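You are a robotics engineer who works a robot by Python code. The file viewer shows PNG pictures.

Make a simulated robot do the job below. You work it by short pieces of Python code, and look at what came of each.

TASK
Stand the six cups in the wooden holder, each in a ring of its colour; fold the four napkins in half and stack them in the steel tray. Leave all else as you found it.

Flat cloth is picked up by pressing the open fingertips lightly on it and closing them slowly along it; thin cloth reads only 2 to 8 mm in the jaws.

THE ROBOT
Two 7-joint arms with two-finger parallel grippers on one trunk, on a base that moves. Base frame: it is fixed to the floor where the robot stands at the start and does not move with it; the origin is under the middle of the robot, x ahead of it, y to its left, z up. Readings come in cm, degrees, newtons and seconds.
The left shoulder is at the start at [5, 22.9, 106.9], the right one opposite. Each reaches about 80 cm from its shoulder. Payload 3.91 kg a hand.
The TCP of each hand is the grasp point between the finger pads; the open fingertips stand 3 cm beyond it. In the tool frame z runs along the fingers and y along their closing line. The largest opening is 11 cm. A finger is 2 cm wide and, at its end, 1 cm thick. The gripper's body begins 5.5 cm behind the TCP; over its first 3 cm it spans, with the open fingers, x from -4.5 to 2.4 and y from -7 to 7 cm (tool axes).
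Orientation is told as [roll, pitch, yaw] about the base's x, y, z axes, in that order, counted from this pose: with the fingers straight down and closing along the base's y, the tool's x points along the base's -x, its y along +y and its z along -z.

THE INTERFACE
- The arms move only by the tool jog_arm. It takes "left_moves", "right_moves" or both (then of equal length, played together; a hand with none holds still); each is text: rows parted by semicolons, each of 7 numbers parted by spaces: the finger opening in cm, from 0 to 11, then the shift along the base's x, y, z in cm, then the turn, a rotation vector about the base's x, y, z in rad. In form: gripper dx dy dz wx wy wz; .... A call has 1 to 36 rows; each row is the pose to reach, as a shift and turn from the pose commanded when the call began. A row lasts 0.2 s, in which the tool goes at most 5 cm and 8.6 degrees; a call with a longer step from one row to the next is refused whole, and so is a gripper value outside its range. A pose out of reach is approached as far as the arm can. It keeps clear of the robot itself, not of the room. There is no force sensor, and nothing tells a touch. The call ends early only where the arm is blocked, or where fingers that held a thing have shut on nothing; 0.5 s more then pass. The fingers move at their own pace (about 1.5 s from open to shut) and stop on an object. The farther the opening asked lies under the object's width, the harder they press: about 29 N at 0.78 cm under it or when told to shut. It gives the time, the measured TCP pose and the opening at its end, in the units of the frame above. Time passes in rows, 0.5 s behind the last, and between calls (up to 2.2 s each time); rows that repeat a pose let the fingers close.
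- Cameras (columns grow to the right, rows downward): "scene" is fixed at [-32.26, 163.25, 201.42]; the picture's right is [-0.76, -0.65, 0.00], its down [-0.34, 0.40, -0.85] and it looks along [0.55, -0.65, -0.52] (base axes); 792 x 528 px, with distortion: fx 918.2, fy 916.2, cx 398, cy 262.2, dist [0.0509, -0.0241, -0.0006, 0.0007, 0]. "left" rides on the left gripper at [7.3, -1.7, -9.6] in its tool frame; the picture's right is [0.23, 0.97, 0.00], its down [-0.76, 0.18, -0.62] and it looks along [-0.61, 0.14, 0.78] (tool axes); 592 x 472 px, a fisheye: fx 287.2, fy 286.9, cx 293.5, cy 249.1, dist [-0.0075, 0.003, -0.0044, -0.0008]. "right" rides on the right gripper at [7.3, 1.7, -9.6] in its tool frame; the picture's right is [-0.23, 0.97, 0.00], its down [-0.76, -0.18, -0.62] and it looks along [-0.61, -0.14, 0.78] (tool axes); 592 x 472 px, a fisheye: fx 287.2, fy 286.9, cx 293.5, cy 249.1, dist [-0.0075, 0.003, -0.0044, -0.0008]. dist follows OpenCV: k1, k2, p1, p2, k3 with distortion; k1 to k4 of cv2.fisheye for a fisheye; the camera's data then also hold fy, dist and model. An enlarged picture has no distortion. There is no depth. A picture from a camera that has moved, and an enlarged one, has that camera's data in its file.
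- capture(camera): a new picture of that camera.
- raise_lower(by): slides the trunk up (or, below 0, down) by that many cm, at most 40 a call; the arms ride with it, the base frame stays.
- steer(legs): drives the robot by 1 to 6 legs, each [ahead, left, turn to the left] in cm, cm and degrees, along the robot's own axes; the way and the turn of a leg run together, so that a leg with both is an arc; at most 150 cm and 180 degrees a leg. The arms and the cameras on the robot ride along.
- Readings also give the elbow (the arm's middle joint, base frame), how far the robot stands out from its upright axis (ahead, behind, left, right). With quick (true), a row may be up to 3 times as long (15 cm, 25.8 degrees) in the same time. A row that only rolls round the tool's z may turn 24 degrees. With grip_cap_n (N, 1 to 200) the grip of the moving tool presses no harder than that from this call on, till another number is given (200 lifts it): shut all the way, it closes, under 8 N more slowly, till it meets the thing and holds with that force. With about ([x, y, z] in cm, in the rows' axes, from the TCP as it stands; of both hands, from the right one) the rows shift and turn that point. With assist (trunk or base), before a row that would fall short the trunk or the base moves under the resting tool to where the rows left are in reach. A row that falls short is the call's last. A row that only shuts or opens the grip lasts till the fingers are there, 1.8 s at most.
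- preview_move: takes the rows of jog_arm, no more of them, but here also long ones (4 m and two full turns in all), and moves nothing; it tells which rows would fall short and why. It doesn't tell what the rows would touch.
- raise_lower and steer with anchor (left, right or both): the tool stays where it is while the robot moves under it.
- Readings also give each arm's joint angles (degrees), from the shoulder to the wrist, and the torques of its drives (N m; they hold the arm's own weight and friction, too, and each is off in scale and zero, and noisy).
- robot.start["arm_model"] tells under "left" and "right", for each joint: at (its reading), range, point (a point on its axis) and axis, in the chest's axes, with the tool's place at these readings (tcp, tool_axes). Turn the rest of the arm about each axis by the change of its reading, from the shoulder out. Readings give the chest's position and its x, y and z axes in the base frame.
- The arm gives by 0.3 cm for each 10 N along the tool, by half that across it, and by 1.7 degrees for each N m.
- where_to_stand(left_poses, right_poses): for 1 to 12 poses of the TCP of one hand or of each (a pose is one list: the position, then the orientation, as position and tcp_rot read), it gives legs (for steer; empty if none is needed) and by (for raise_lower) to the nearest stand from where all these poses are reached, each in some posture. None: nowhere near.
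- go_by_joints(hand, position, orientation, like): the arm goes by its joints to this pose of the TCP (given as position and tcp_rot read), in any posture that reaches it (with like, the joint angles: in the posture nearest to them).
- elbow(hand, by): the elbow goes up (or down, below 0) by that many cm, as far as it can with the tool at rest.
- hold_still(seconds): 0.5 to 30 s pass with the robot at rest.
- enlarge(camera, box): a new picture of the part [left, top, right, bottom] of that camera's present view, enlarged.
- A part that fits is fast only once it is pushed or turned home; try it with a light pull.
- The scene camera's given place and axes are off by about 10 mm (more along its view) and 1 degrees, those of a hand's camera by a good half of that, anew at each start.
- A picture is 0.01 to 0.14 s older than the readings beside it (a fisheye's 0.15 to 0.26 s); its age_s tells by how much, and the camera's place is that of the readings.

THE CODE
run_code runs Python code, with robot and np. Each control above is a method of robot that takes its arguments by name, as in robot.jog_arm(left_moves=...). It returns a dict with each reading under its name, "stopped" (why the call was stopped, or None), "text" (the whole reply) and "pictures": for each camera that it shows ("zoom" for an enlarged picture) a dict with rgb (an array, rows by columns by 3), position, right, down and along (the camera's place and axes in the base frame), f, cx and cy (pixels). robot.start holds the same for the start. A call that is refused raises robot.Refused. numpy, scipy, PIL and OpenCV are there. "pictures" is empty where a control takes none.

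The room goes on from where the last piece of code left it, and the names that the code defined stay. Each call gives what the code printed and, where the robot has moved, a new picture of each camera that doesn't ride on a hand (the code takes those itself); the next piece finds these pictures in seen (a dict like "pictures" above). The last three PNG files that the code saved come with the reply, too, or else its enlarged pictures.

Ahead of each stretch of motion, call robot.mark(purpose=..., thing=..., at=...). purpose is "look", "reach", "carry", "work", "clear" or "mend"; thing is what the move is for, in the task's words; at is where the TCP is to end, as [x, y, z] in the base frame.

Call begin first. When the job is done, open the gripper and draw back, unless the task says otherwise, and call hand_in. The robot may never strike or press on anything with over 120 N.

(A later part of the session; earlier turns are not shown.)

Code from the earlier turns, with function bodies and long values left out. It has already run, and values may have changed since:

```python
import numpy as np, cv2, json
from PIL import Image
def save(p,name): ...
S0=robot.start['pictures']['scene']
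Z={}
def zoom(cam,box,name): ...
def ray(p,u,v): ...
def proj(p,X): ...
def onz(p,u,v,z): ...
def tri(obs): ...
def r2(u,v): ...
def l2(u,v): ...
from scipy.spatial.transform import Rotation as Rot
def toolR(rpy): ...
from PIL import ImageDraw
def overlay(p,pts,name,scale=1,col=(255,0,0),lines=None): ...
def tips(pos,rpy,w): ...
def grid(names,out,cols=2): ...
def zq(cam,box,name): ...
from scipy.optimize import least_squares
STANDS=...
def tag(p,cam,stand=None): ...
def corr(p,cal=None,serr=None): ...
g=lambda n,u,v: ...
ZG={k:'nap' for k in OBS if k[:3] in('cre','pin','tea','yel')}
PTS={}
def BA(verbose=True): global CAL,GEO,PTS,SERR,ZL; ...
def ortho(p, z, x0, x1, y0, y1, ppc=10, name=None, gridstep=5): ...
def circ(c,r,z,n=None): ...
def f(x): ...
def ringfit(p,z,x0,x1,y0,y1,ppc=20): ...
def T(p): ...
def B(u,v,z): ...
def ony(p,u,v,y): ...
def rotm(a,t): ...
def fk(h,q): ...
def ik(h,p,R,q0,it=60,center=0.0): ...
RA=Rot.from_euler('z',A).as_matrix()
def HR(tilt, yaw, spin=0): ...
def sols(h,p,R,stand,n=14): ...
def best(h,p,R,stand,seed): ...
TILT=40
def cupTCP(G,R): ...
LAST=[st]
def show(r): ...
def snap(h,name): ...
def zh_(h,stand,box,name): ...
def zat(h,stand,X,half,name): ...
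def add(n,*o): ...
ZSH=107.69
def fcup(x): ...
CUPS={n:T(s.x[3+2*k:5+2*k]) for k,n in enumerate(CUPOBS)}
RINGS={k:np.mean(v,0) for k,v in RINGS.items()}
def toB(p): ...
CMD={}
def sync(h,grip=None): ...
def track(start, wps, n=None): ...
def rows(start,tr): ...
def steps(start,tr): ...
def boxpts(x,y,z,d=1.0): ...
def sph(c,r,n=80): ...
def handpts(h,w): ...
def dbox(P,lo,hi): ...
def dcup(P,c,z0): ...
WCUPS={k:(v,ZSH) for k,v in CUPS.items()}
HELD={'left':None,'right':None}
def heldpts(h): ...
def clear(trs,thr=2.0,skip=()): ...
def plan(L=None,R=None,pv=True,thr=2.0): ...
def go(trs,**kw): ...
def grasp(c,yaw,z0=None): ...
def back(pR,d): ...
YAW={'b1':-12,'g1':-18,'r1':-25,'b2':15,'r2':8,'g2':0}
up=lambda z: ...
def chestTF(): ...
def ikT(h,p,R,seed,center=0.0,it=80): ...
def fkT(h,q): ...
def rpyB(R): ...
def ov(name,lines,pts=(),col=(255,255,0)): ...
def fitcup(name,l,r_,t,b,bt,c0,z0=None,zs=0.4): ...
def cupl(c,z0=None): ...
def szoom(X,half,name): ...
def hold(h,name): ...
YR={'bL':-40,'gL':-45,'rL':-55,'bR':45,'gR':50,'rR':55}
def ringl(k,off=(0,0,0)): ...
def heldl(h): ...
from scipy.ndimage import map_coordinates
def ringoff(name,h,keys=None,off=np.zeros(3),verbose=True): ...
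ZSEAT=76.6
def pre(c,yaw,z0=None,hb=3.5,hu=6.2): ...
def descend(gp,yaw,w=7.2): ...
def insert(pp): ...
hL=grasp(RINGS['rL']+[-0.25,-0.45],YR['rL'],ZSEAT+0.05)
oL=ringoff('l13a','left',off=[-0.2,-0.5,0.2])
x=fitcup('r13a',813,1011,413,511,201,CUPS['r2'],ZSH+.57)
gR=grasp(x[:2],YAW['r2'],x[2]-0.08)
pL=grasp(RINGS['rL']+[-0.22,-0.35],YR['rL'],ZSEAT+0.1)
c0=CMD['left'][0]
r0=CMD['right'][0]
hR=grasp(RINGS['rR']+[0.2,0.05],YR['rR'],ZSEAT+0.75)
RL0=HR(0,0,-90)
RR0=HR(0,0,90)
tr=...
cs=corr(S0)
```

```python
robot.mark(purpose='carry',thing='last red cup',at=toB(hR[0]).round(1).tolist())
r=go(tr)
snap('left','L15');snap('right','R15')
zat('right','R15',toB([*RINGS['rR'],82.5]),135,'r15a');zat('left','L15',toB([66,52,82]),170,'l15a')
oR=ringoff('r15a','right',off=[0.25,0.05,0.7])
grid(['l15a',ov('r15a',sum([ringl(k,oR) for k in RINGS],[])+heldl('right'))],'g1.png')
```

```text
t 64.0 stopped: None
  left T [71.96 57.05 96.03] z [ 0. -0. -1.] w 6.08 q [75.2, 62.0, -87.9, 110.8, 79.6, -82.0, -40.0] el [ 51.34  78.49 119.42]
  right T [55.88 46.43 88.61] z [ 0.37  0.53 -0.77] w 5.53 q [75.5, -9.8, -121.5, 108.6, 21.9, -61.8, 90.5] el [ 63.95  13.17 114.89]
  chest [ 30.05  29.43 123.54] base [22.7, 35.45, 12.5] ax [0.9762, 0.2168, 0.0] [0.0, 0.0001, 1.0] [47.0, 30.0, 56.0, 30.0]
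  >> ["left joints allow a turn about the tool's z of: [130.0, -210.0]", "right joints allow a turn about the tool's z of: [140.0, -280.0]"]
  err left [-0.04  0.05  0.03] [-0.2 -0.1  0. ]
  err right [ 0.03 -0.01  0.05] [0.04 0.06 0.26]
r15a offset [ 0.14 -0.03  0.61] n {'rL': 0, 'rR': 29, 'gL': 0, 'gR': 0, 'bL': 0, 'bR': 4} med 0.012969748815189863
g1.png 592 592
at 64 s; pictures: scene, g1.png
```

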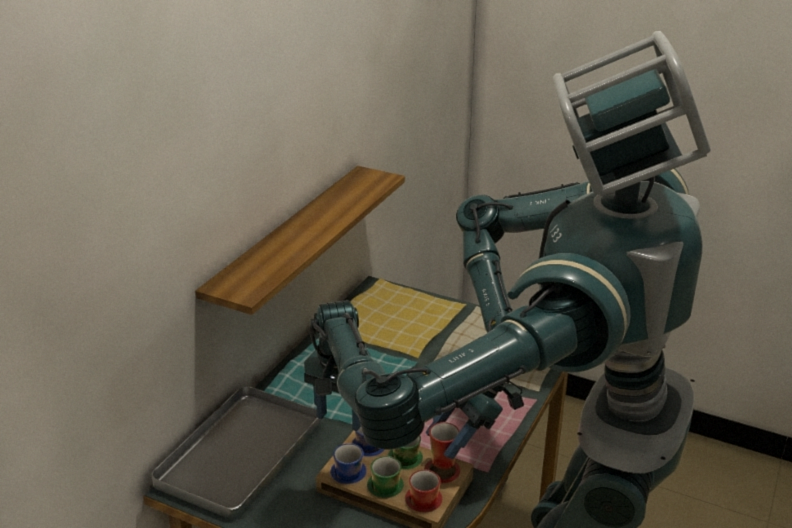

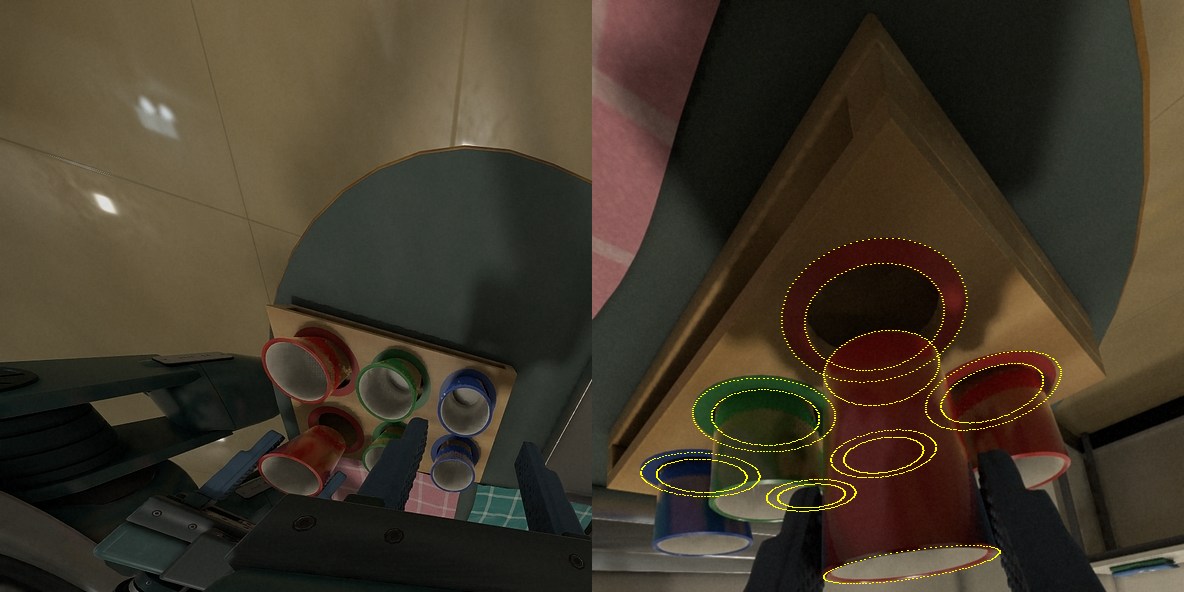

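```python
pR=grasp(RINGS['rR']+[0.15,-0.03],YR['rR'],ZSEAT+0.75)
tr=plan(None,insert(pR),pv=False)
robot.mark(purpose='carry',thing='last red cup',at=toB(pR[0]).round(1).tolist())
r=go(tr)
HELD['right']=None; WCUPS['r2']=(RINGS['rR'],ZSEAT)
snap('right','R16'); zat('right','R16',toB([*RINGS['rR'],81]),125,'r16a'); szoom(toB([64,51,81]),55,'s16')
grid([ov('r16a',cupl(RINGS['rR']+[.15,-.03],ZSEAT+.65)),'s16'],'g1.png')
def tipTCP(tip,R): return np.array(tip,float)-3*R[:,2]
sdL=[70,30,-80,80,70,-80,-40]; sdR=[70,30,-80,80,70,-80,-40]
def evalstand(stand,items):
    print(stand)
    for n,u,vc,z,t in items:
        for h,s,sd in(('left',1,sdL),('right',-1,sdR)):
            R=HR(t,0,-90*s); print('  ',n,h[0],best(h,tipTCP((u,vc+s*9.5,z),R),R,stand,sd))
TR=[('tray1',102,57.2,88,45),('tray2',90.5,57.2,77.5,25)]
evalstand((35,39,0,114),[('pink',61.3,27.4,75.6,0),('pinkup',66,27.4,91,0),('teal',89.3,27.3,75.6,0),('tealup',85,27.3,91,15)]+TR)
evalstand((35,20,0,114),[('cream',61.3,0,75.6,0),('creamup',66,0,91,0)])
evalstand((35,12,0,114),[('yellow',89.2,0,75.6,0),('yup',85,0,91,15)])
```

```text
right rows 9 max step 0.9 cm 0.0 deg
clear {'hands': (12.1, 1), ('r', 'cup', 'holder'): (-1.84, 6), ('r', 'fing', 'g2'): (0.59, 9), ('r', 'fing', 'holder'): (1.57, 7), ('r', 'cup', 'table'): (1.73, 9)}
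t 66.0 stopped: None
  left T [71.97 57.05 96.03] z [ 0. -0. -1.] w 6.08 q [75.2, 62.0, -87.9, 110.8, 79.6, -82.0, -40.0] el [ 51.34  78.49 119.42]
  right T [55.84 46.35 84.01] z [ 0.37  0.53 -0.77] w 6.73 q [67.3, -8.6, -123.9, 102.3, 15.5, -59.4, 88.5] el [ 62.54  12.43 110.79]
  chest [ 30.05  29.42 123.54] base [22.7, 35.45, 12.5] ax [0.9762, 0.2168, 0.0] [0.0, 0.0, 1.0] [47.0, 30.0, 56.0, 30.0]
  >> ["right joints allow a turn about the tool's z of: [140.0, -280.0]"]
  err right [ 0.04 -0.02  0.05] [0.04 0.06 0.16]
g1.png 792 592
(35, 39, 0, 114)
   pink l e0.0 m29 q[65, 11, -101, 114, 61, -86, 16] el[68, 66, 101] w[61, 37, 98]
   pink r e0.0 m9 q[42, 61, -79, 135, 52, -84, -16] el[51, -10, 102] w[61, 18, 98]
   pinkup l e0.0 m29 q[94, 12, -95, 115, 91, -85, 13] el[71, 66, 116] w[66, 37, 113]
   pinkup r e0.0 m7 q[82, 62, -83, 137, 87, -92, -16] el[56, -10, 112] w[66, 18, 113]
   teal l e0.0 m19 q[66, -4, -77, 46, 63, -83, -41] el[68, 58, 102] w[89, 37, 98]
   teal r e0.0 m33 q[64, 32, -76, 71, 69, -82, -53] el[65, 1, 102] w[89, 18, 98]
   tealup l e0.0 m29 q[88, 11, -90, 88, 73, -86, -12] el[71, 66, 113] w[79, 37, 112]
   tealup r e0.0 m30 q[80, 50, -81, 107, 72, -85, -33] el[61, -6, 111] w[79, 18, 112]
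   tray1 l e0.0 m58 q[59, 44, -62, 85, 39, -57, -48] el[61, 82, 103] w[86, 67, 104]
   tray1 r e0.0 m13 q[70, -10, -75, 49, 23, -68, -25] el[68, 24, 104] w[86, 48, 104]
   tray2 l e0.0 m49 q[51, 50, -66, 94, 48, -66, -46] el[57, 84, 101] w[81, 67, 97]
   tray2 r e0.0 m17 q[62, -6, -81, 61, 37, -77, -21] el[67, 21, 100] w[81, 48, 97]
(35, 20, 0, 114)
   cream l e0.0 m19 q[64, -4, -100, 98, 63, -87, 15] el[68, 39, 100] w[61, 10, 98]
   cream r e0.0 m10 q[30, 78, -66, 134, 57, -74, -32] el[45, -33, 107] w[61, -10, 98]
   creamup l e0.0 m20 q[92, -3, -94, 100, 92, -86, 13] el[71, 39, 115] w[66, 10, 113]
   creamup r e0.0 m9 q[67, 79, -68, 135, 87, -93, -35] el[47, -33, 112] w[66, -10, 113]
(35, 12, 0, 114)
   yellow l e0.0 m19 q[66, -4, -77, 46, 63, -83, -41] el[68, 31, 102] w[89, 10, 98]
   yellow r e0.0 m33 q[63, 33, -76, 71, 69, -82, -53] el[65, -26, 102] w[89, -10, 98]
   yup l e0.0 m29 q[88, 10, -90, 87, 73, -86, -12] el[71, 38, 113] w[79, 10, 112]
   yup r e0.0 m30 q[80, 50, -80, 107, 72, -85, -33] el[61, -33, 111] w[79, -10, 112]
at 66 s; pictures: scene, g1.png
```

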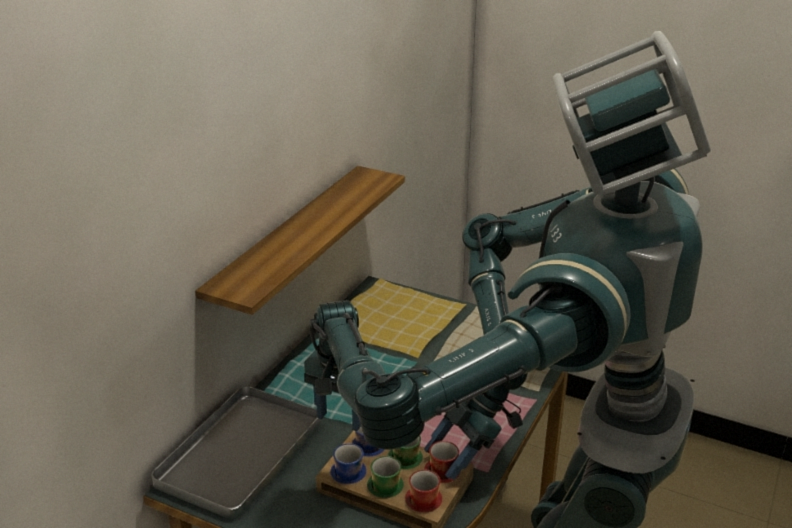

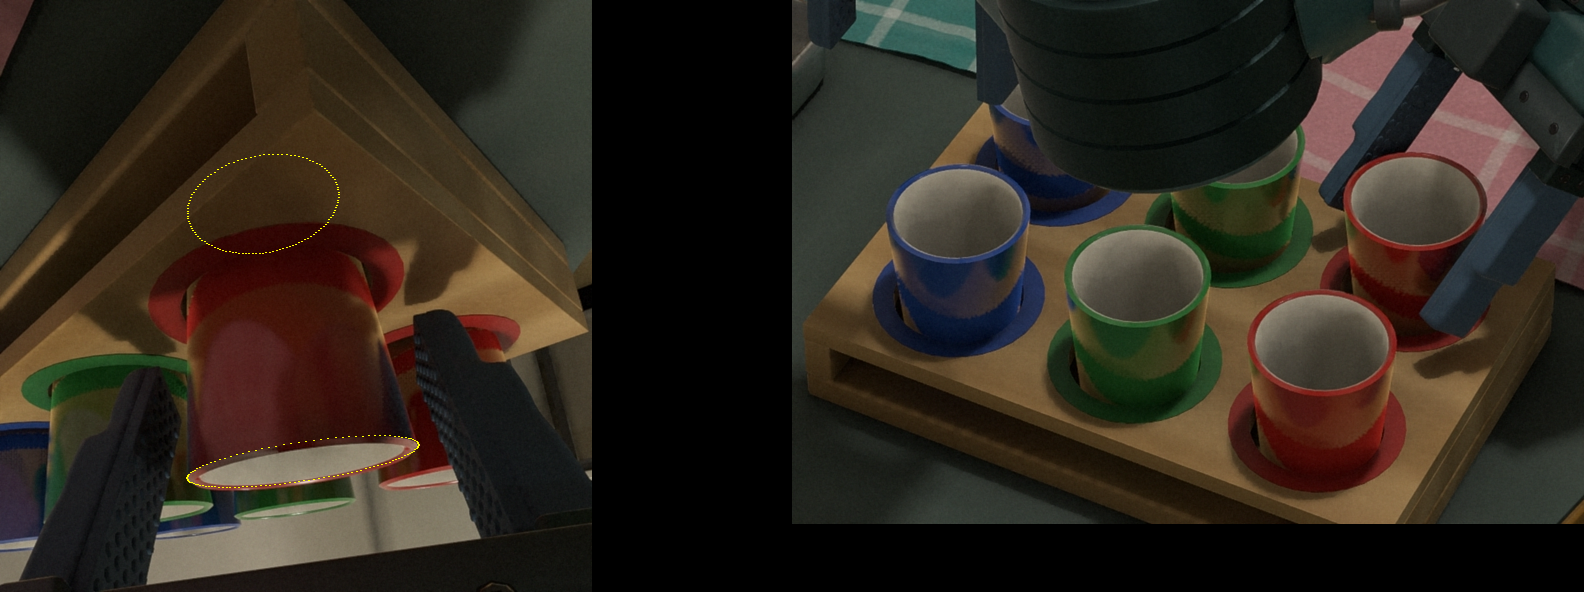

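```python
def orthoT(p,z,u0,u1,v0,v1,ppc=15,name=None,gs=5,off=(0,0,0),pts=()):
    us=np.arange(u1,u0,-1/ppc); vs=np.arange(v1,v0,-1/ppc); X,Y=np.meshgrid(us,vs,indexing='ij')
    P=(np.stack([X.ravel(),Y.ravel(),np.full(X.size,z)],1)+off)@RA.T
    q=corr(p); uv=proj(q,P).astype(np.float32)
    if 'model' not in p: uv[((P-q['position'])@q['along'])<0.5]=-10
    im=cv2.remap(p['rgb'],uv[:,0].reshape(X.shape),uv[:,1].reshape(X.shape),cv2.INTER_CUBIC)
    I=Image.fromarray(im); d=ImageDraw.Draw(I)
    for x in range(int(np.ceil(u0/gs)*gs),int(u1)+1,gs):
        d.text((0,(u1-x)*ppc-5),str(x),fill=(255,255,0))
        for y in range(int(np.ceil(v0/gs)*gs),int(v1)+1,gs):
            a,b=(v1-y)*ppc,(u1-x)*ppc; d.line([a-2,b,a+2,b],fill=(255,255,255)); d.line([a,b-2,a,b+2],fill=(255,255,255))
    for y in range(int(np.ceil(v0/gs)*gs),int(v1)+1,gs): d.text(((v1-y)*ppc-5,0),str(y),fill=(255,255,0))
    for x,y in pts:
        a,b=(v1-y)*ppc,(u1-x)*ppc; d.line([a-5,b,a+5,b],fill=(255,0,0)); d.line([a,b-5,a,b+5],fill=(255,0,0))
    if name: Z[name]=dict(rgb=np.array(I)); I.save(name+'.png')
    return im
im=orthoT(Z['R1'],76.0,45,106,-16,44,16,'o1',pts=[T(PTS[k])[:2] for k in PTS if ZG.get(k)=='nap'])
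hsv=cv2.cvtColor(cv2.GaussianBlur(im,(0,0),1),cv2.COLOR_RGB2HSV).astype(int)
NAP={'cream':(61.3,0),'pink':(61.3,27.4),'teal':(89.3,27.3),'yel':(89.2,-0.2)}
g_=cv2.GaussianBlur(im,(0,0),1.5).astype(float)
tabcol=g_[int((106-75.3)*16),int((44-5)*16)]
def edge(p0,p1,n=80):
    ts=np.linspace(0,1,n); P=np.outer(1-ts,p0)+np.outer(ts,p1); c=np.stack([map_coordinates(g_[...,k],[(106-P[:,0])*16,(44-P[:,1])*16],order=1) for k in range(3)],1)
    d=np.linalg.norm(np.diff(c,axis=0),axis=1); i=d.argmax(); return (P[i]+P[i+1])/2
for n,(u,v) in NAP.items():
    print(n)
    for dv in(-11,-9.8,-5,0,5,9.8,11):
        a=edge((u-11.6,v+dv),(u-13.8,v+dv))[0]; b=edge((u+11.6,v+dv),(u+13.8,v+dv))[0]; print('  dv',dv,'near %.2f far %.2f mid %.2f'%(a,b,(a+b)/2))
    print('  sides',edge((u,v-11.3),(u,v-13.8))[1],edge((u,v+11.3),(u,v+13.8))[1])
```

```text
cream
  dv -11 near 48.85 far 73.58 mid 61.22
  dv -9.8 near 48.91 far 73.58 mid 61.24
  dv -5 near 48.85 far 73.78 mid 61.31
  dv 0 near 49.05 far 74.28 mid 61.66
  dv 5 near 49.35 far 74.22 mid 61.79
  dv 9.8 near 49.10 far 73.78 mid 61.44
  dv 11 near 48.91 far 73.72 mid 61.31
  sides -12.170253164556962 13.151265822784811
pink
  dv -11 near 48.35 far 73.08 mid 60.72
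  dv -9.8 near 48.46 far 73.16 mid 60.81
  dv -5 near 48.15 far 73.78 mid 60.97
  dv 0 near 49.69 far 74.33 mid 62.01
  dv 5 near 49.69 far 74.39 mid 62.04
  dv 9.8 near 49.69 far 74.22 mid 61.95
  dv 11 near 49.69 far 74.22 mid 61.95
  sides 15.16645569620253 40.64620253164557
teal
  dv -11 near 76.66 far 101.42 mid 89.04
  dv -9.8 near 76.91 far 101.42 mid 89.16
  dv -5 near 76.79 far 101.86 mid 89.33
  dv 0 near 76.96 far 102.47 mid 89.72
  dv 5 near 77.41 far 102.33 mid 89.87
  dv 9.8 near 77.16 far 102.08 mid 89.62
  dv 11 near 77.16 far 102.47 mid 89.82
  sides 15.098101265822784 40.54620253164558
yel
  dv -11 near 76.11 far 100.81 mid 88.46
  dv -9.8 near 76.36 far 101.59 mid 88.98
  dv -5 near 76.67 far 101.90 mid 89.28
  dv 0 near 76.78 far 102.46 mid 89.62
  dv 5 near 77.53 far 102.23 mid 89.88
  dv 9.8 near 77.59 far 102.35 mid 89.97
  dv 11 near 77.53 far 102.29 mid 89.91
  sides -12.275316455696203 13.14113924050633
at 66 s; pictures: o1.png
```

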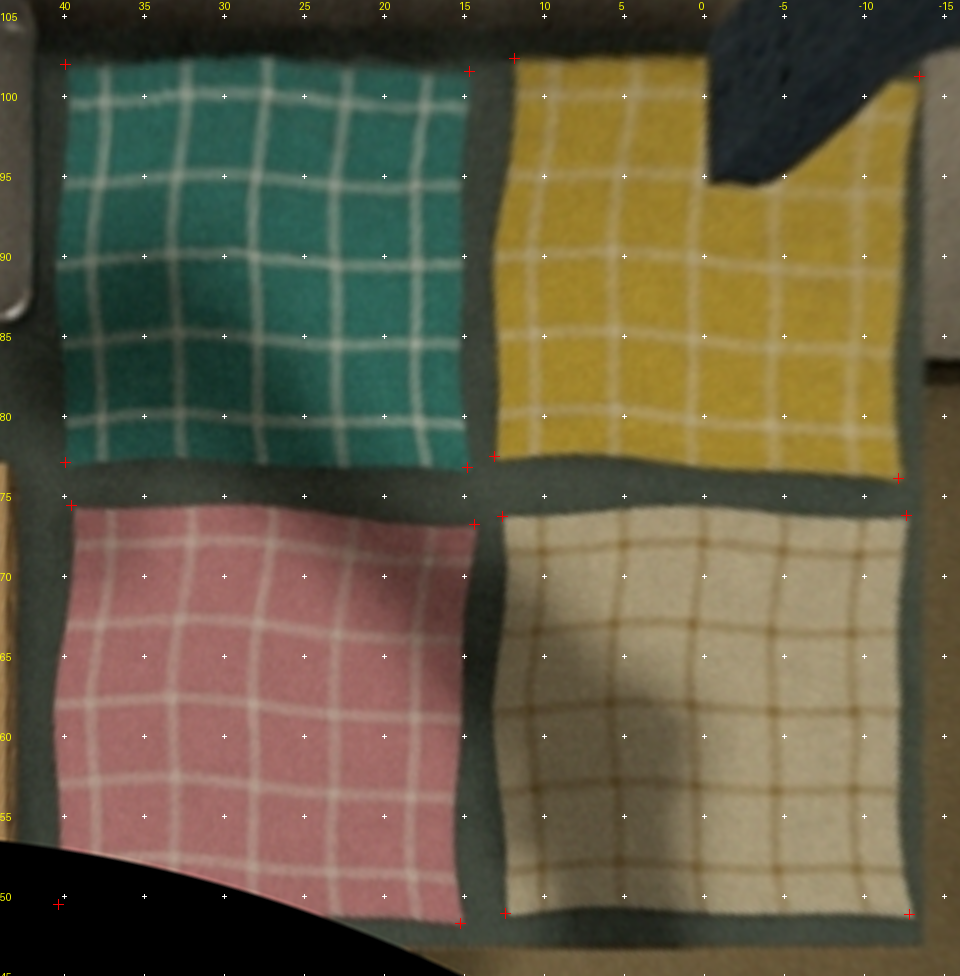

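```python
PIN={'cream':{'right':(61.3,-9.6),'left':(61.5,10.5)},'pink':{'right':(61.05,18.0),'left':(62.0,38.2)},'teal':{'right':(89.35,17.9),'left':(89.7,38.1)},'yel':{'right':(88.9,-9.6),'left':(89.9,10.6)}}
RV={'left':RL0,'right':RR0}
shift=np.array([34.5-30.06,20-29.42,114-123.5])
tg={h:tipTCP((*PIN['cream'][h],82.0),RV[h])-shift for h in RV}; print(tg)
c0=CMD['right'][0]
tr=plan([(5,None,None,None),(20,tg['left'],RL0,5.5)],
        [(4,c0+[-1,-1.6,6.5],None,7.0),(20,tg['right'],RR0,5.5)])
```

```text
{'left': array([57.06, 19.92, 94.5 ]), 'right': array([56.86, -0.18, 94.5 ])}
left rows 20 max step 4.0 cm 0.0 deg
right rows 20 max step 4.1 cm 4.9 deg
clear {('r', 'fing', 'g2'): (0.67, 1), ('r', 'fing', 'r2'): (0.5, 1), 'hands': (10.4, 20)}
preview: every row is in reach
at 66 s; pictures: scene
```

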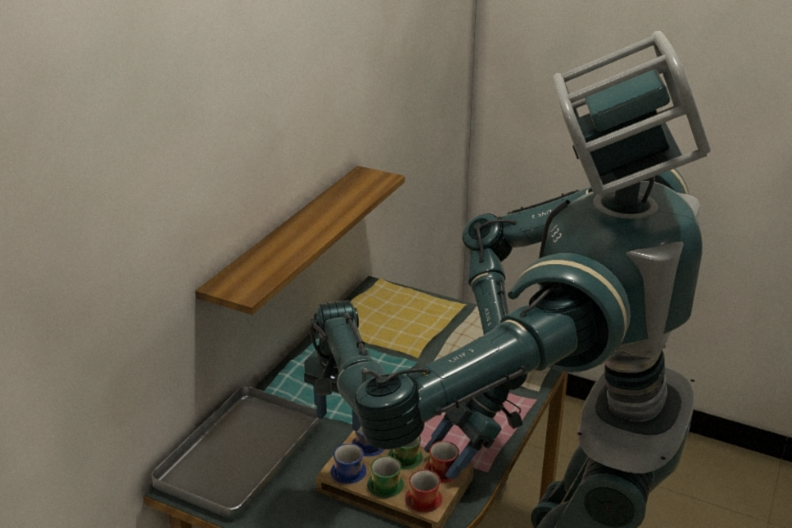

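```python
def stepto(u,v,hd=0.0,**kw):
    o,Rb=chestTF(); h0=np.degrees(np.arctan2(Rb[1,0],Rb[0,0])); d=np.array([u-o[0],v-o[1]]); dh=hd-h0
    if abs(dh)<1.5: dh=0.
    a=np.radians(h0+dh/2); leg=[round(float(d[0]*np.cos(a)+d[1]*np.sin(a)),1),round(float(-d[0]*np.sin(a)+d[1]*np.cos(a)),1),round(float(dh),1)]
    print('leg',leg); r=show(robot.steer(legs=[leg],**kw)); sync('left');sync('right'); return r
robot.mark(purpose='reach',thing='cream napkin',at=toB([*PIN['cream']['left'],78.6]).round(1).tolist())
r=go(tr)
r=stepto(34.5,20)
```

```text
t 70.5 stopped: None
  left T [57.05 19.98 94.52] z [-0.  0. -1.] w 5.49 q [70.0, -1.7, -92.9, 105.3, 70.1, -93.4, 17.6] el [ 64.31  49.1  112.6 ]
  right T [56.87 -0.21 94.55] z [-0.  0. -1.] w 5.44 q [100.0, 80.9, -125.4, 139.2, 71.3, -72.4, -30.0] el [ 41.14 -23.95 123.18]
  chest [ 30.05  29.41 123.26] base [22.7, 35.45, 12.5] ax [0.9762, 0.2168, 0.0] [0.0, 0.0001, 1.0] [41.0, 30.0, 30.0, 60.0]
  >> ["left joints allow a turn about the tool's z of: [190.0, -160.0]", "right joints allow a turn about the tool's z of: [200.0, -140.0]"]
  err left [-0.01  0.06  0.02] [0.2 0.  0.1]
  err right [ 0.01 -0.03  0.05] [0.1 0.1 0.2]
leg [4.5, -9.4, 0.0]
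t 72.7 stopped: stopped in leg 1: the robot was blocked (the scanner: something stands in the base's way); the commanded pose is now the measured one
  left T [57.24 19.52 94.55] z [-0.  0. -1.] w 5.49 q [70.0, -1.6, -92.8, 105.4, 70.1, -93.3, 17.6] el [ 64.49  48.64 112.61]
  right T [57.06 -0.64 94.57] z [-0.  0. -1.] w 5.44 q [100.0, 80.8, -125.4, 139.2, 71.3, -72.3, -29.9] el [ 41.35 -24.4  123.2 ]
  chest [ 30.24  28.97 123.25] base [22.96, 34.98, 12.6] ax [0.9762, 0.2168, 0.0] [0.0, 0.0, 1.0] [41.0, 30.0, 30.0, 60.0]
  >> ["stopped in leg 1: the robot was blocked (the scanner: something stands in the base's way); the commanded pose is now the measured one"]
at 73 s; pictures: scene
```

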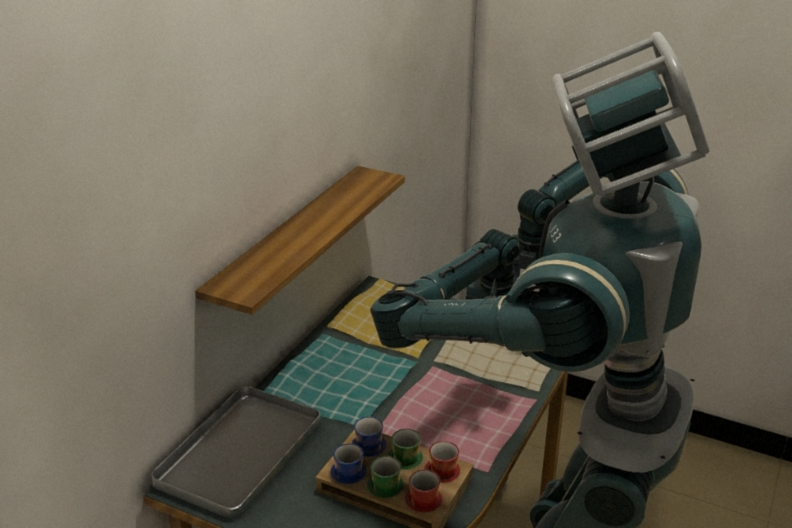

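```python
def poseB(p,R): return toB(p).round(2).tolist()+rpyB(R)
def wts(L=None,R=None):
    kw={}
    if L: kw['left_poses']=[poseB(*x) for x in L]
    if R: kw['right_poses']=[poseB(*x) for x in R]
    r=robot.where_to_stand(**kw); return r
for n in PIN:
    r=wts([(tipTCP((*PIN[n]['left'],75.6),RL0),RL0)],[(tipTCP((*PIN[n]['right'],75.6),RR0),RR0)]); print(n,r['text'])
def trayposes(s): return [(tipTCP((u,57.2+s*10,z),HR(t,0,-90*s)),HR(t,0,-90*s)) for u,z,t in((102,88,45),(90.5,77.5,25))]
print('tray',wts(trayposes(1),trayposes(-1))['text'])
for u in(100,105,110,120):
    print(u,wts(None,[(np.array([u,6.,100]),HR(0,0))])['text'])
for v in(-20,-35,-50):
    print(v,wts([(np.array([75,v,100]),HR(0,0))])['text'])
snap('left','L17');snap('right','R17')
Image.fromarray(Z['L17']['rgb']).resize((1184,944),Image.LANCZOS).save('a.png');Image.fromarray(Z['R17']['rgb']).resize((1184,944),Image.LANCZOS).save('b.png')
```

```text
cream legs: []
by: -20.0
pink legs: [[-7.5, 0.0, 0.0]]
by: 0.0
teal legs: []
by: -20.0
yel legs: None
by: None
tray legs: [[0.0, 30.0, 0.0]]
by: -20.0
100 legs: [[-7.5, -7.5, 0.0], [0.0, 0.0, 60.0]]
by: -10.0
105 legs: None
by: None
110 legs: None
by: None
120 legs: None
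by: None
-20 legs: [[-7.5, -60.0, 0.0]]
by: 0.0
-35 legs: [[0.0, -67.5, 0.0]]
by: 0.0
-50 legs: [[0.0, -75.0, 0.0]]
by: 0.0
at 73 s; pictures: scene, a.png, b.png
```

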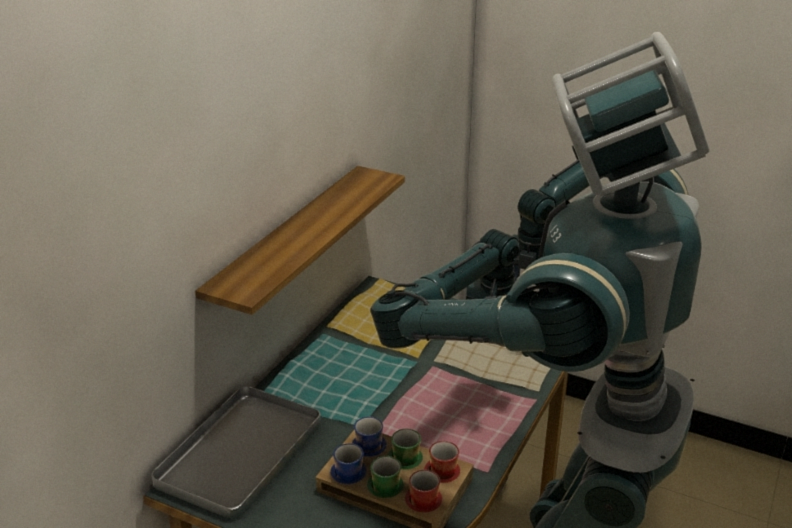

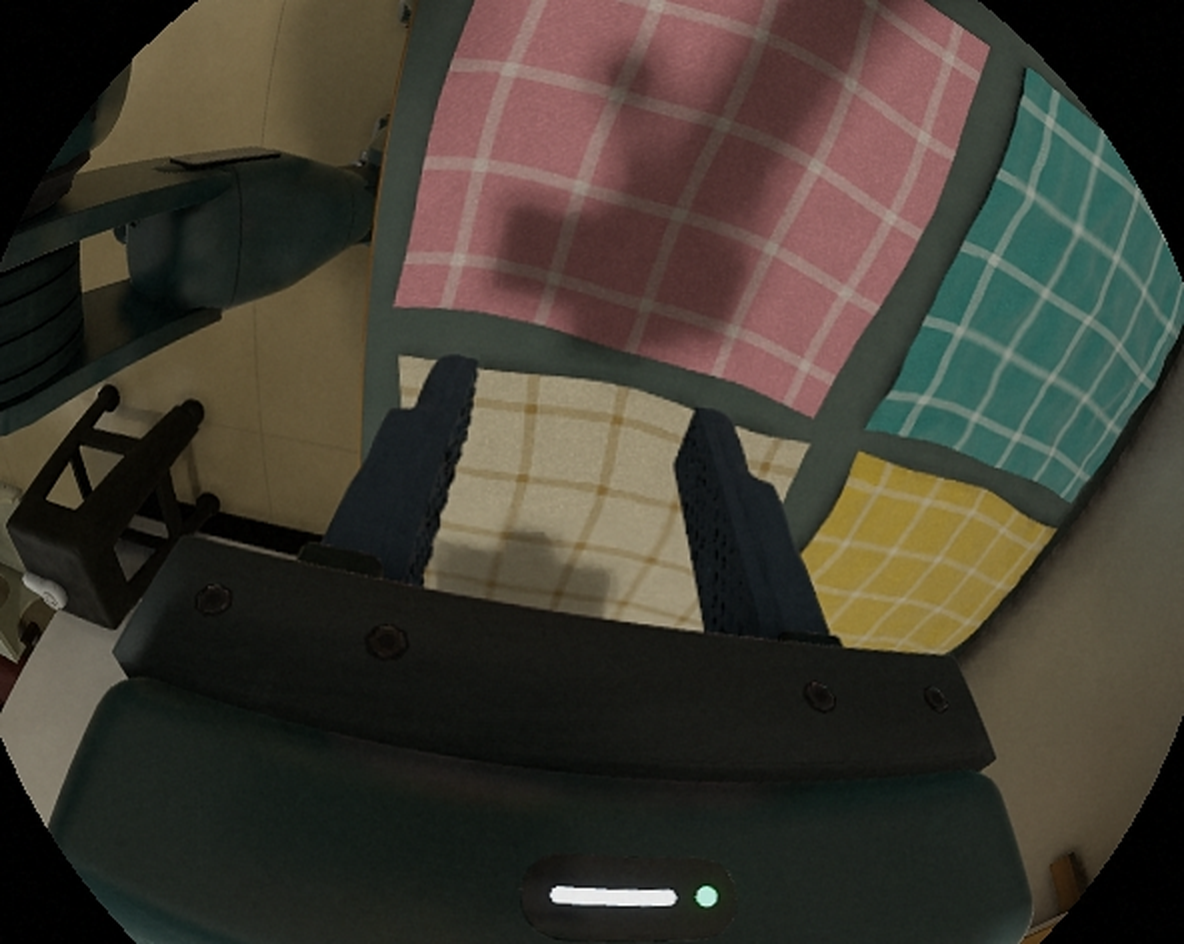

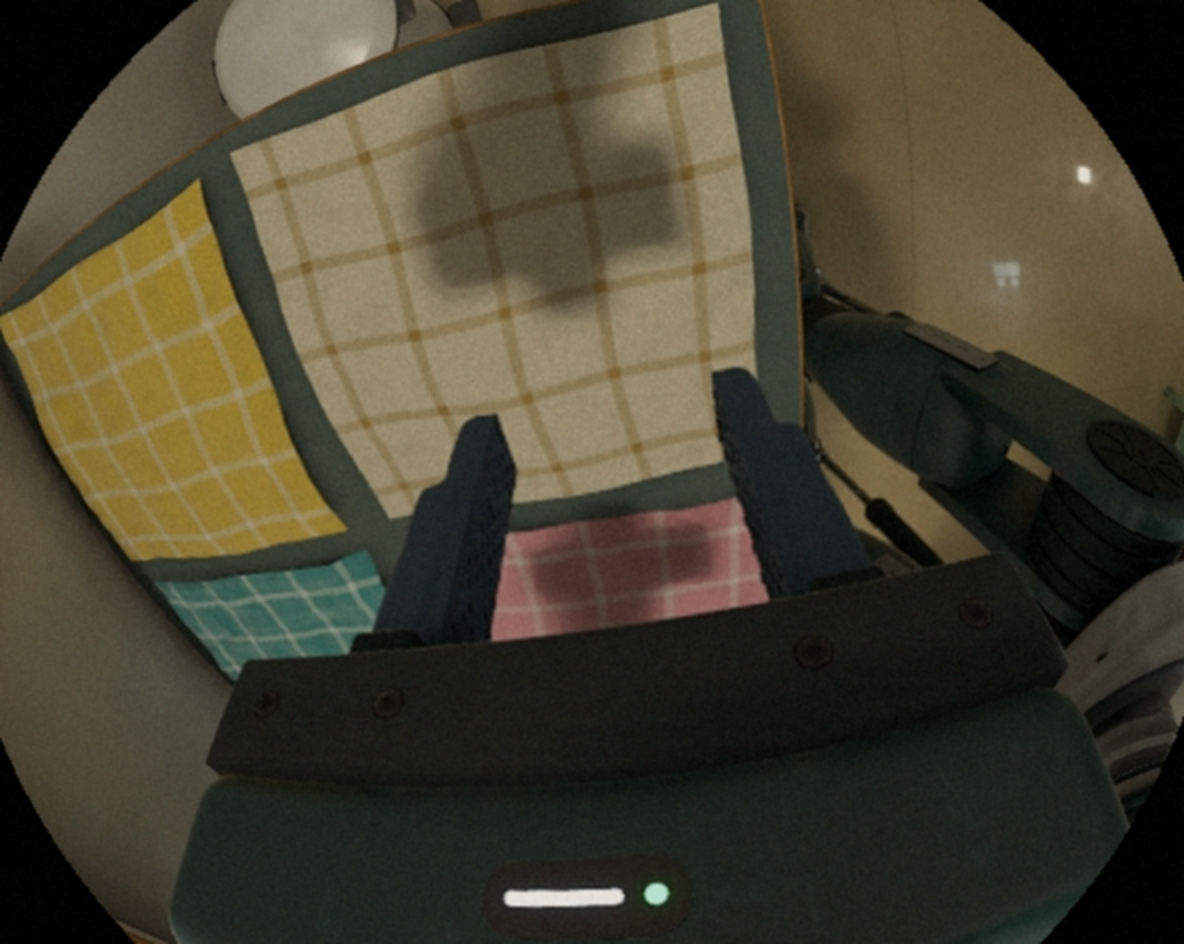

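```python
o,Rb=chestTF()
def probe(dx,dy,hd=0,d=75):
    c=o+Rb@[dx,dy,0]; Rh=Rb@Rot.from_euler('z',hd,degrees=True).as_matrix(); h0=np.degrees(np.arctan2(Rh[1,0],Rh[0,0])); out={}
    for s in(1,-1):
        sh=c+Rh@[5,22.9*s,0]; out[s]=[]
        for a in(10,80):
            R=HR(90,h0+s*a); out[s].append((sh+d*R[:,2]+up(-3),R))
    return wts(out[1],out[-1])['text'].replace('\n',' ')
import time
for dx,dy in [(0,0),(0,-7.5),(0,-15),(0,-22.5),(0,-30),(0,-37.5),(0,7.5),(0,15),(7.5,0),(7.5,15),(-7.5,-15),(-7.5,-30)]:
    t=time.time(); print(dx,dy,probe(dx,dy),round(time.time()-t,1))
```

```text
code51:5: UserWarning: Gimbal lock detected. Setting third angle to zero since it is not possible to uniquely determine all angles.
  if L: kw['left_poses']=[poseB(*x) for x in L]
code51:6: UserWarning: Gimbal lock detected. Setting third angle to zero since it is not possible to uniquely determine all angles.
  if R: kw['right_poses']=[poseB(*x) for x in R]
0 0 legs: [] by: 0.0 0.1
0 -7.5 legs: [[0.0, -7.5, 0.0]] by: -10.0 0.1
0 -15 legs: None by: None 0.1
0 -22.5 legs: None by: None 0.1
0 -30 legs: None by: None 0.1
0 -37.5 legs: None by: None 0.1
0 7.5 legs: [[0.0, 7.5, 0.0]] by: -10.0 0.1
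0 15 legs: [[0.0, 15.0, 0.0]] by: -10.0 0.1
7.5 0 legs: None by: None 0.1
7.5 15 legs: None by: None 0.1
-7.5 -15 legs: [[-7.5, -15.0, 0.0]] by: 0.0 0.1
-7.5 -30 legs: None by: None 0.1
at 73 s; pictures: scene
```

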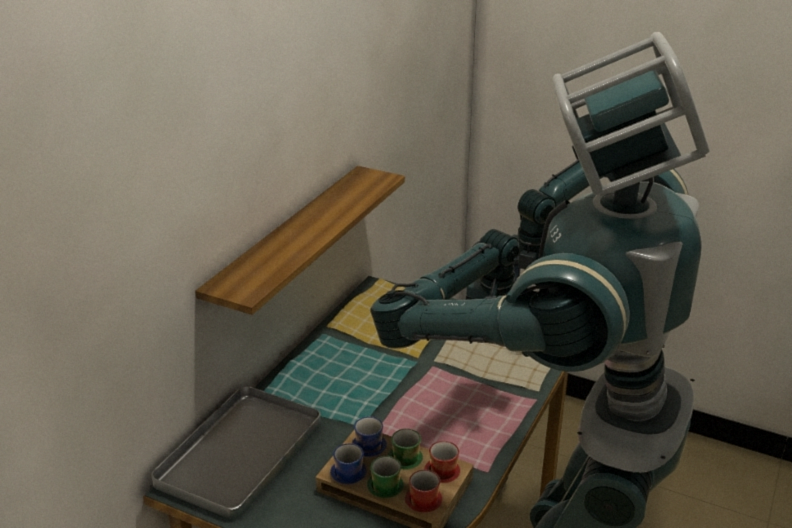

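```python
import warnings; warnings.filterwarnings('ignore')
evalstand((30,21.5,0,112),[('cream',61.4,0.5,75.6,0),('creamup',66,0.5,91,0)])
evalstand((30,46,0,112),TR)
evalstand((30,35,0,106),[('pink',61.5,28,75.6,0),('teal',89.5,28,75.6,0)])
evalstand((30,21,-12,101),[('yel',89.4,0.5,75.6,0)])
robot.mark(purpose='reach',thing='cream napkin',at=toB([*PIN['cream']['left'],78.6]).round(1).tolist())
r=stepto(30.0,21.3)
```

```text
(30, 21.5, 0, 112)
   cream l e0.0 m18 q[68, -5, -97, 91, 68, -86, 8] el[64, 40, 101] w[61, 10, 98]
   cream r e0.0 m17 q[41, 75, -67, 127, 65, -77, -38] el[42, -31, 105] w[61, -9, 98]
   creamup l e0.0 m19 q[93, -4, -91, 89, 93, -89, 3] el[66, 40, 114] w[66, 10, 113]
   creamup r e0.0 m19 q[77, 74, -73, 125, 89, -95, -40] el[45, -31, 110] w[66, -9, 113]
(30, 46, 0, 112)
   tray1 l e0.0 m52 q[66, 29, -64, 70, 38, -59, -48] el[61, 82, 102] w[86, 67, 104]
   tray1 r e0.0 m19 q[73, -4, -71, 46, 28, -63, -35] el[65, 27, 103] w[86, 48, 104]
   tray2 l e0.0 m45 q[60, 36, -70, 83, 48, -70, -44] el[58, 86, 99] w[81, 67, 97]
   tray2 r e0.0 m26 q[66, 3, -78, 62, 42, -75, -30] el[63, 24, 100] w[81, 48, 97]
(30, 35, 0, 106)
   pink l e0.0 m25 q[81, 21, -98, 119, 77, -84, 9] el[64, 67, 101] w[62, 37, 98]
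   pink r e0.0 m12 q[72, 51, -89, 132, 72, -88, -9] el[55, -11, 99] w[62, 18, 98]
   teal l e0.0 m21 q[76, -2, -74, 39, 69, -89, -51] el[65, 55, 99] w[89, 38, 98]
   teal r e0.0 m26 q[75, 21, -77, 57, 74, -89, -55] el[64, 3, 99] w[90, 18, 98]
(30, 21, -12, 101)
   yel l e0.0 m18 q[81, -5, -73, 35, 71, -93, -40] el[69, 32, 97] w[89, 10, 98]
   yel r e0.0 m22 q[81, 9, -69, 32, 69, -93, -81] el[59, -12, 97] w[89, -9, 98]
leg [-0.2, -7.7, 0.0]
t 74.2 stopped: None
  left T [56.94 12.03 94.53] z [-0.  0. -1.] w 5.49 q [70.0, -1.6, -92.8, 105.4, 70.1, -93.3, 17.6] el [ 64.2   41.1  112.58]
  right T [56.77 -8.13 94.57] z [-0.  0. -1.] w 5.44 q [100.0, 80.8, -125.4, 139.2, 71.3, -72.3, -29.9] el [ 41.05 -31.82 123.18]
  chest [ 29.94  21.45 123.24] base [24.6, 27.67, 12.5] ax [0.9762, 0.2167, -0.0001] [0.0002, -0.0003, 1.0] [41.0, 30.0, 30.0, 60.0]
at 74 s; pictures: scene
```

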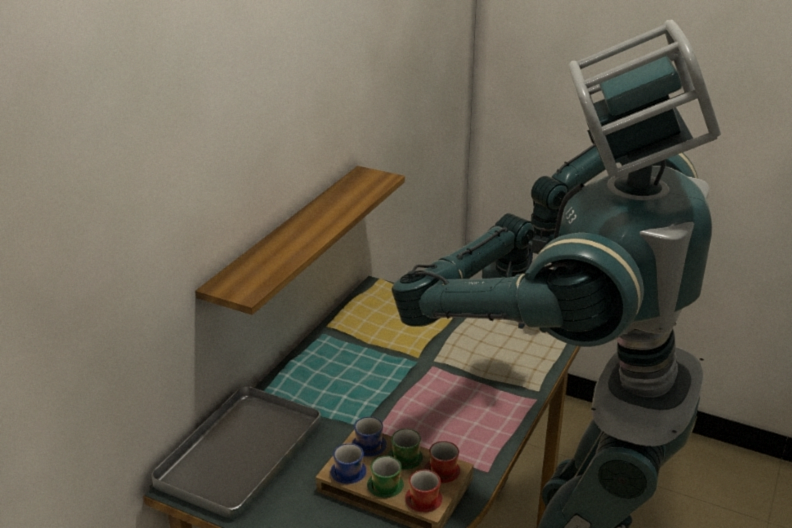

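```python
CMD['left']=(CMD['left'][0],CMD['left'][1],5.5);CMD['right']=(CMD['right'][0],CMD['right'][1],5.5)
tr=plan([(4,np.array([PIN['cream']['left'][0]-0.2,PIN['cream']['left'][1]-0.4,94.5]),RL0,5.5)],[(4,np.array([PIN['cream']['right'][0]+0.3,PIN['cream']['right'][1]+0.1,95.0]),RR0,5.5)],pv=False)
r=go(tr)
r=show(robot.raise_lower(by=-12.5)); sync('left');sync('right')
snap('left','L18');snap('right','R18')
Image.fromarray(Z['L18']['rgb']).resize((1184,944),Image.LANCZOS).save('a.png');Image.fromarray(Z['R18']['rgb']).resize((1184,944),Image.LANCZOS).save('b.png')
```

```text
left rows 4 max step 1.6 cm 0.1 deg
right rows 4 max step 1.7 cm 0.1 deg
clear {'hands': (9.9, 4)}
t 75.4 stopped: None
  left T [61.28 10.08 94.48] z [-0.  0. -1.] w 5.49 q [71.1, -3.9, -91.2, 94.9, 71.3, -91.9, 9.3] el [ 64.22  39.88 113.19]
  right T [61.66 -9.46 94.98] z [-0.  0. -1.] w 5.44 q [100.4, 76.3, -122.1, 129.5, 77.8, -71.6, -36.3] el [ 43.45 -31.27 123.79]
  chest [ 29.93  21.45 123.24] base [24.6, 27.64, 12.5] ax [0.9762, 0.2167, -0.0001] [0.0, 0.0, 1.0] [40.0, 30.0, 30.0, 59.0]
  >> ["left joints allow a turn about the tool's z of: [180.0, -170.0]", "right joints allow a turn about the tool's z of: [210.0, -130.0]"]
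  err left [-0.02 -0.02 -0.02] [0.2 0.1 0. ]
  err right [ 0.06  0.04 -0.02] [0.2 0.1 0.2]
t 77.5 stopped: None
  left T [61.29 10.09 82.08] z [-0.  0. -1.] w 5.49 q [71.7, -3.8, -91.2, 95.1, 71.8, -91.8, 9.5] el [ 64.33  39.96 100.8 ]
  right T [61.6  -9.48 82.58] z [-0.  0. -1.] w 5.44 q [99.2, 76.9, -120.0, 129.9, 77.8, -72.5, -36.4] el [ 43.2  -31.4  110.99]
  chest [ 29.94  21.46 110.57] base [24.6, 27.64, 12.5] ax [0.9762, 0.2167, 0.0001] [-0.0001, 0.0001, 1.0] [40.0, 30.0, 30.0, 59.0]
at 78 s; pictures: scene, a.png, b.png
```

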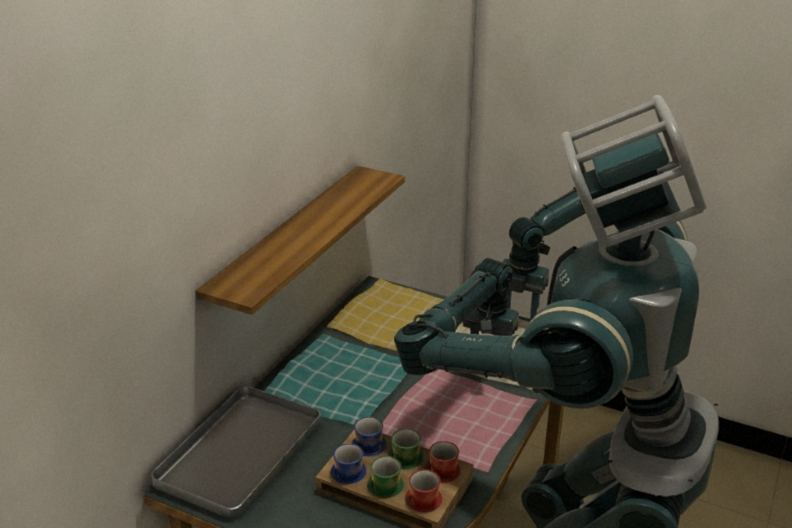

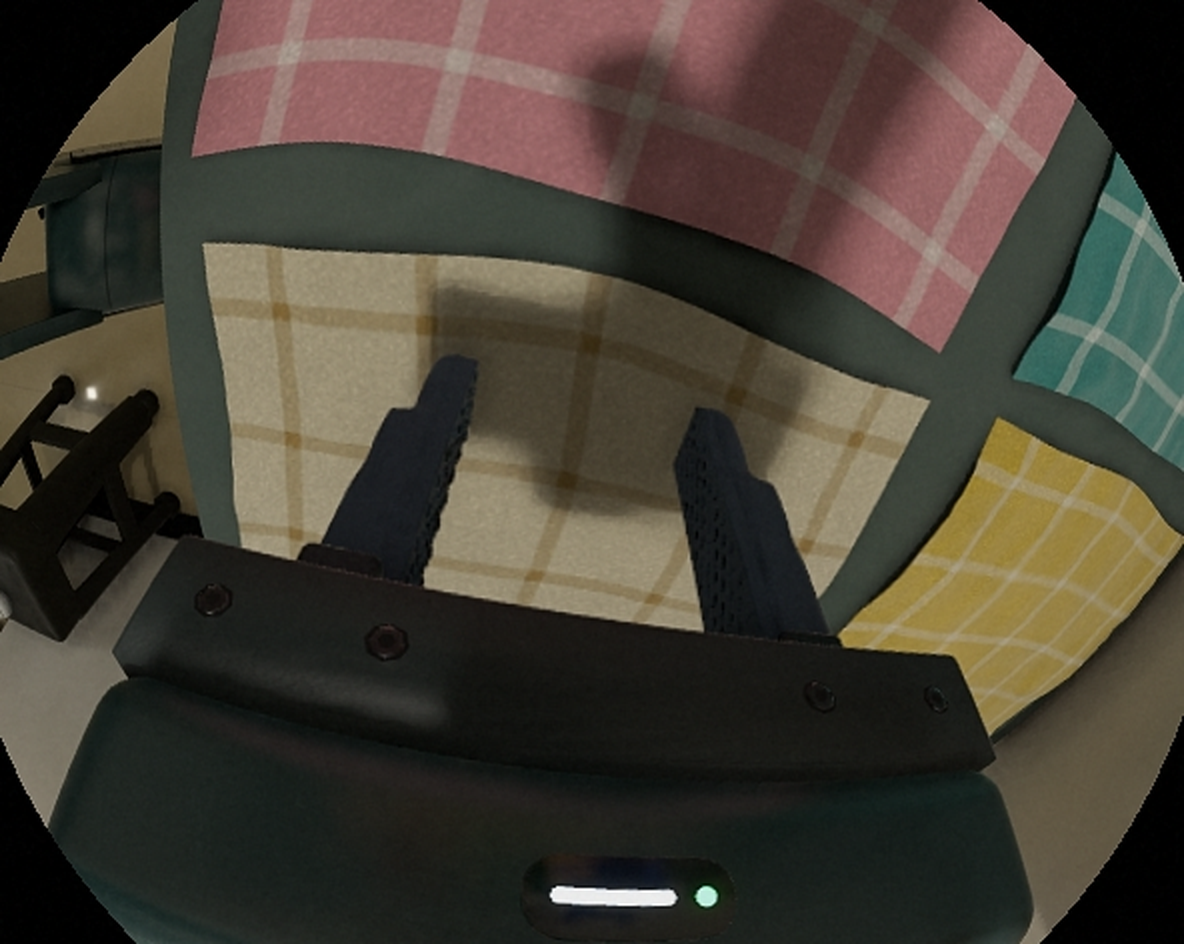

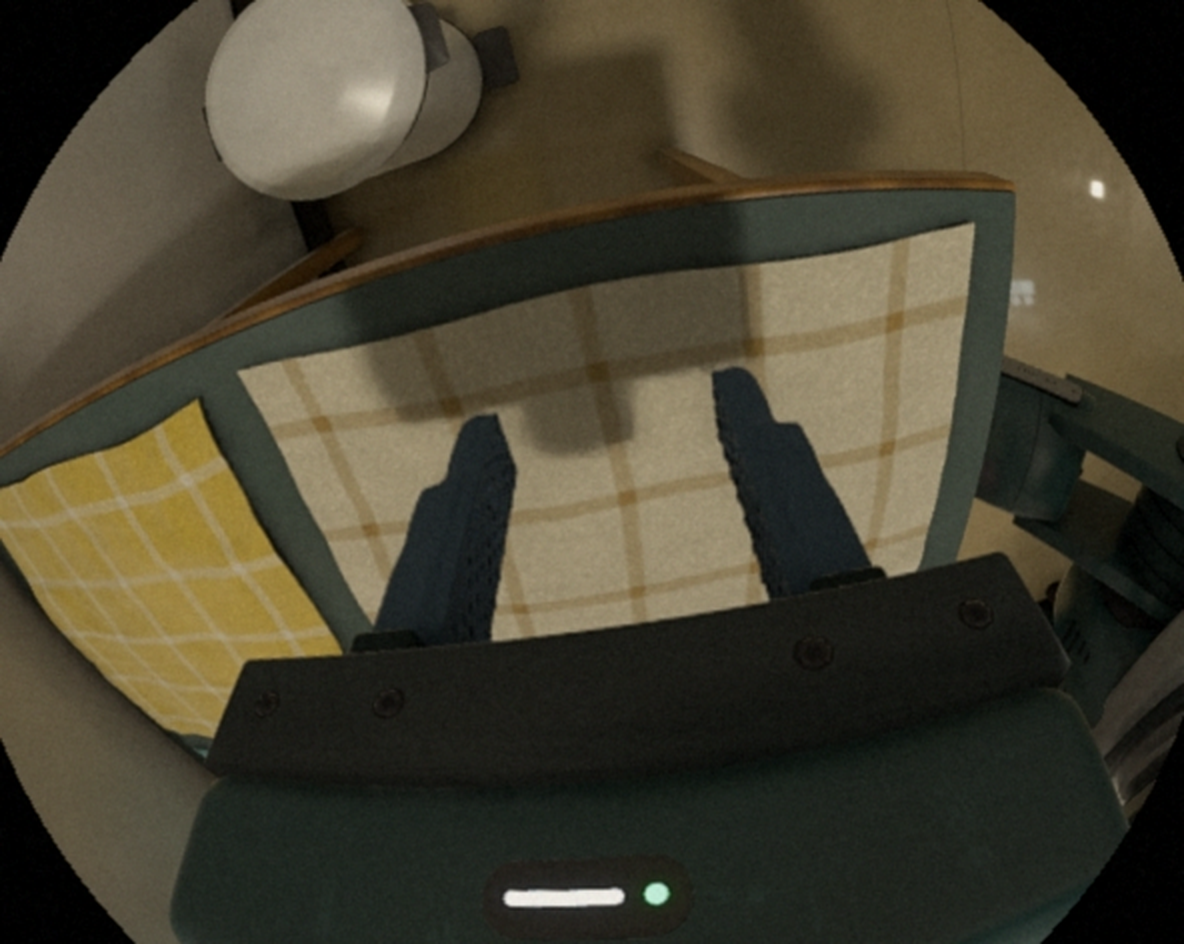

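```python
def offfit(stand,obs,scale=2):
    q=corr(Z[stand]); t=STANDS[stand][0]
    def f(x):
        Q=Rot.from_rotvec(np.radians(x[3:])).as_matrix(); r=[]
        for k,(u,v) in obs.items():
            X=t+Q@(PTS[k]-t)+toB(x[:3]); r+=list(proj(q,X)[0]-[(u+.5)/scale-.5,(v+.5)/scale-.5])
        return r+list(x[3:]/0.4)
    s=least_squares(f,np.zeros(6)); print(stand,'off',s.x,'res',np.round(s.fun[:-3],1)); return s.x[:3]
oL=offfit('L18',{'cream-+':(203,243),'cream++':(930,402),'pink--':(192,156),'pink+-':(941,353),'teal--':(1013,377),'yel-+':(997,418)})
oR=offfit('R18',{'cream--':(973,223),'cream+-':(237,371),'yel--':(198,401),'tab--':(1014,192)})
def pt2(stand,u,v,z): return T(onz(corr(Z[stand]),(u+.5)/2-.5,(v+.5)/2-.5,z))
print('cross L',pt2('L18',590,343,76+oL[2]),'cross R',pt2('R18',598,372,76+oR[2]))
print('L ends',pt2('L18',279,311,76+oL[2]),pt2('L18',857,439,76+oL[2]),'R ends',pt2('R18',895,321,76+oR[2]),pt2('R18',322,423,76+oR[2]))
```

```text
L18 off [-0.4  -0.28 -0.06 -0.   -0.12 -0.67] res [ 0.6  0.   0.  -0.3 -0.6  0.4 -0.1  0.1 -0.9  0.2  1.3 -0.4]
R18 off [ 0.38 -0.15  0.18 -0.01  0.04 -0.25] res [-0.2 -0.6 -0.1  0.1  0.2  0.1  0.2  0.4]
cross L [61.33 10.83 75.94] cross R [61.94 -9.52 76.18]
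L ends [51.46 10.15 75.94] [71.25  9.91 75.94] R ends [52.15 -9.72 76.18] [ 71.72 -10.    76.18]
at 78 s; pictures: none, as the robot has not moved
```

```python
PIN={'cream':{'right':(61.26,-9.5),'left':(61.36,10.4)},'pink':{'right':(60.8,17.9),'left':(61.95,37.9)},'teal':{'right':(89.15,17.8),'left':(89.6,37.9)},'yel':{'right':(88.8,-9.6),'left':(89.9,10.4)}}
ZP=75.65
tq0={h:np.array(LAST[0][h+'_joint torques']) for h in RV}
tp={'left':np.array([*PIN['cream']['left'],ZP+3])+oL,'right':np.array([*PIN['cream']['right'],ZP+3])+oR}
tr=plan([(3,tp['left']+up(1.2),RL0,5.5),(6,tp['left'],None,None)],[(3,tp['right']+up(1.2),RR0,5.5),(6,tp['right'],None,None)],pv=False)
r=go(tr,grip_cap_n=200)
def force(h,t0):
    o,Rb=chestTF(); q=np.array(LAST[0][h+'_joint angles']); t,R,P,W=fk(h,q); J=np.cross(W,t+3*R[:,2]-P).T/100
    dt=np.array(LAST[0][h+'_joint torques'])-t0
    F=-np.linalg.lstsq(J.T,dt,rcond=None)[0]; return Rb@F,dt
for h in RV: print(h,force(h,tq0[h]))
snap('left','L19');snap('right','R19')
zh_('left','L19',[190,110,400,290],'l19a');zh_('right','R19',[200,110,410,290],'r19a');grid(['l19a','r19a'],'g1.png')
```

```text
left rows 6 max step 1.0 cm 0.1 deg
right rows 6 max step 1.1 cm 0.1 deg
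clear {'hands': (9.9, 1), ('l', 'fing', 'table'): (-0.01, 6), ('r', 'fing', 'table'): (0.23, 6)}
t 79.1 stopped: None
  left T [61.   10.1  78.98] z [-0.   -0.01 -1.  ] w 5.47 q [68.6, -3.6, -94.0, 93.5, 68.6, -88.6, 8.5] el [63.73 40.09 99.21]
  right T [61.64 -9.68 79.28] z [ 0.01 -0.01 -1.  ] w 5.42 q [94.0, 74.7, -121.8, 127.2, 72.8, -67.5, -34.6] el [ 44.33 -31.04 110.29]
  chest [ 29.85  21.53 110.62] base [24.6, 27.64, 12.5] ax [0.9763, 0.2166, 0.0014] [-0.0015, 0.0004, 1.0] [40.0, 30.0, 30.0, 59.0]
  >> ["left joints allow a turn about the tool's z of: [180.0, -180.0]", "right joints allow a turn about the tool's z of: [200.0, -140.0]"]
  err left [ 0.04 -0.02  0.39] [-0.3  0.1 -0.2]
  err right [-0.   -0.03  0.45] [-0.3 -0.3 -0.2]
left (array([0.45, 0.73, 9.04]), array([-2.5 ,  0.84, -2.6 , -0.71,  0.14,  0.38,  0.02]))
right (array([ 1.13, -0.84,  6.44]), array([-1.61,  0.31, -2.5 ,  0.3 ,  0.01,  0.65,  0.07]))
g1.png 592 592
at 79 s; pictures: scene, g1.png
```

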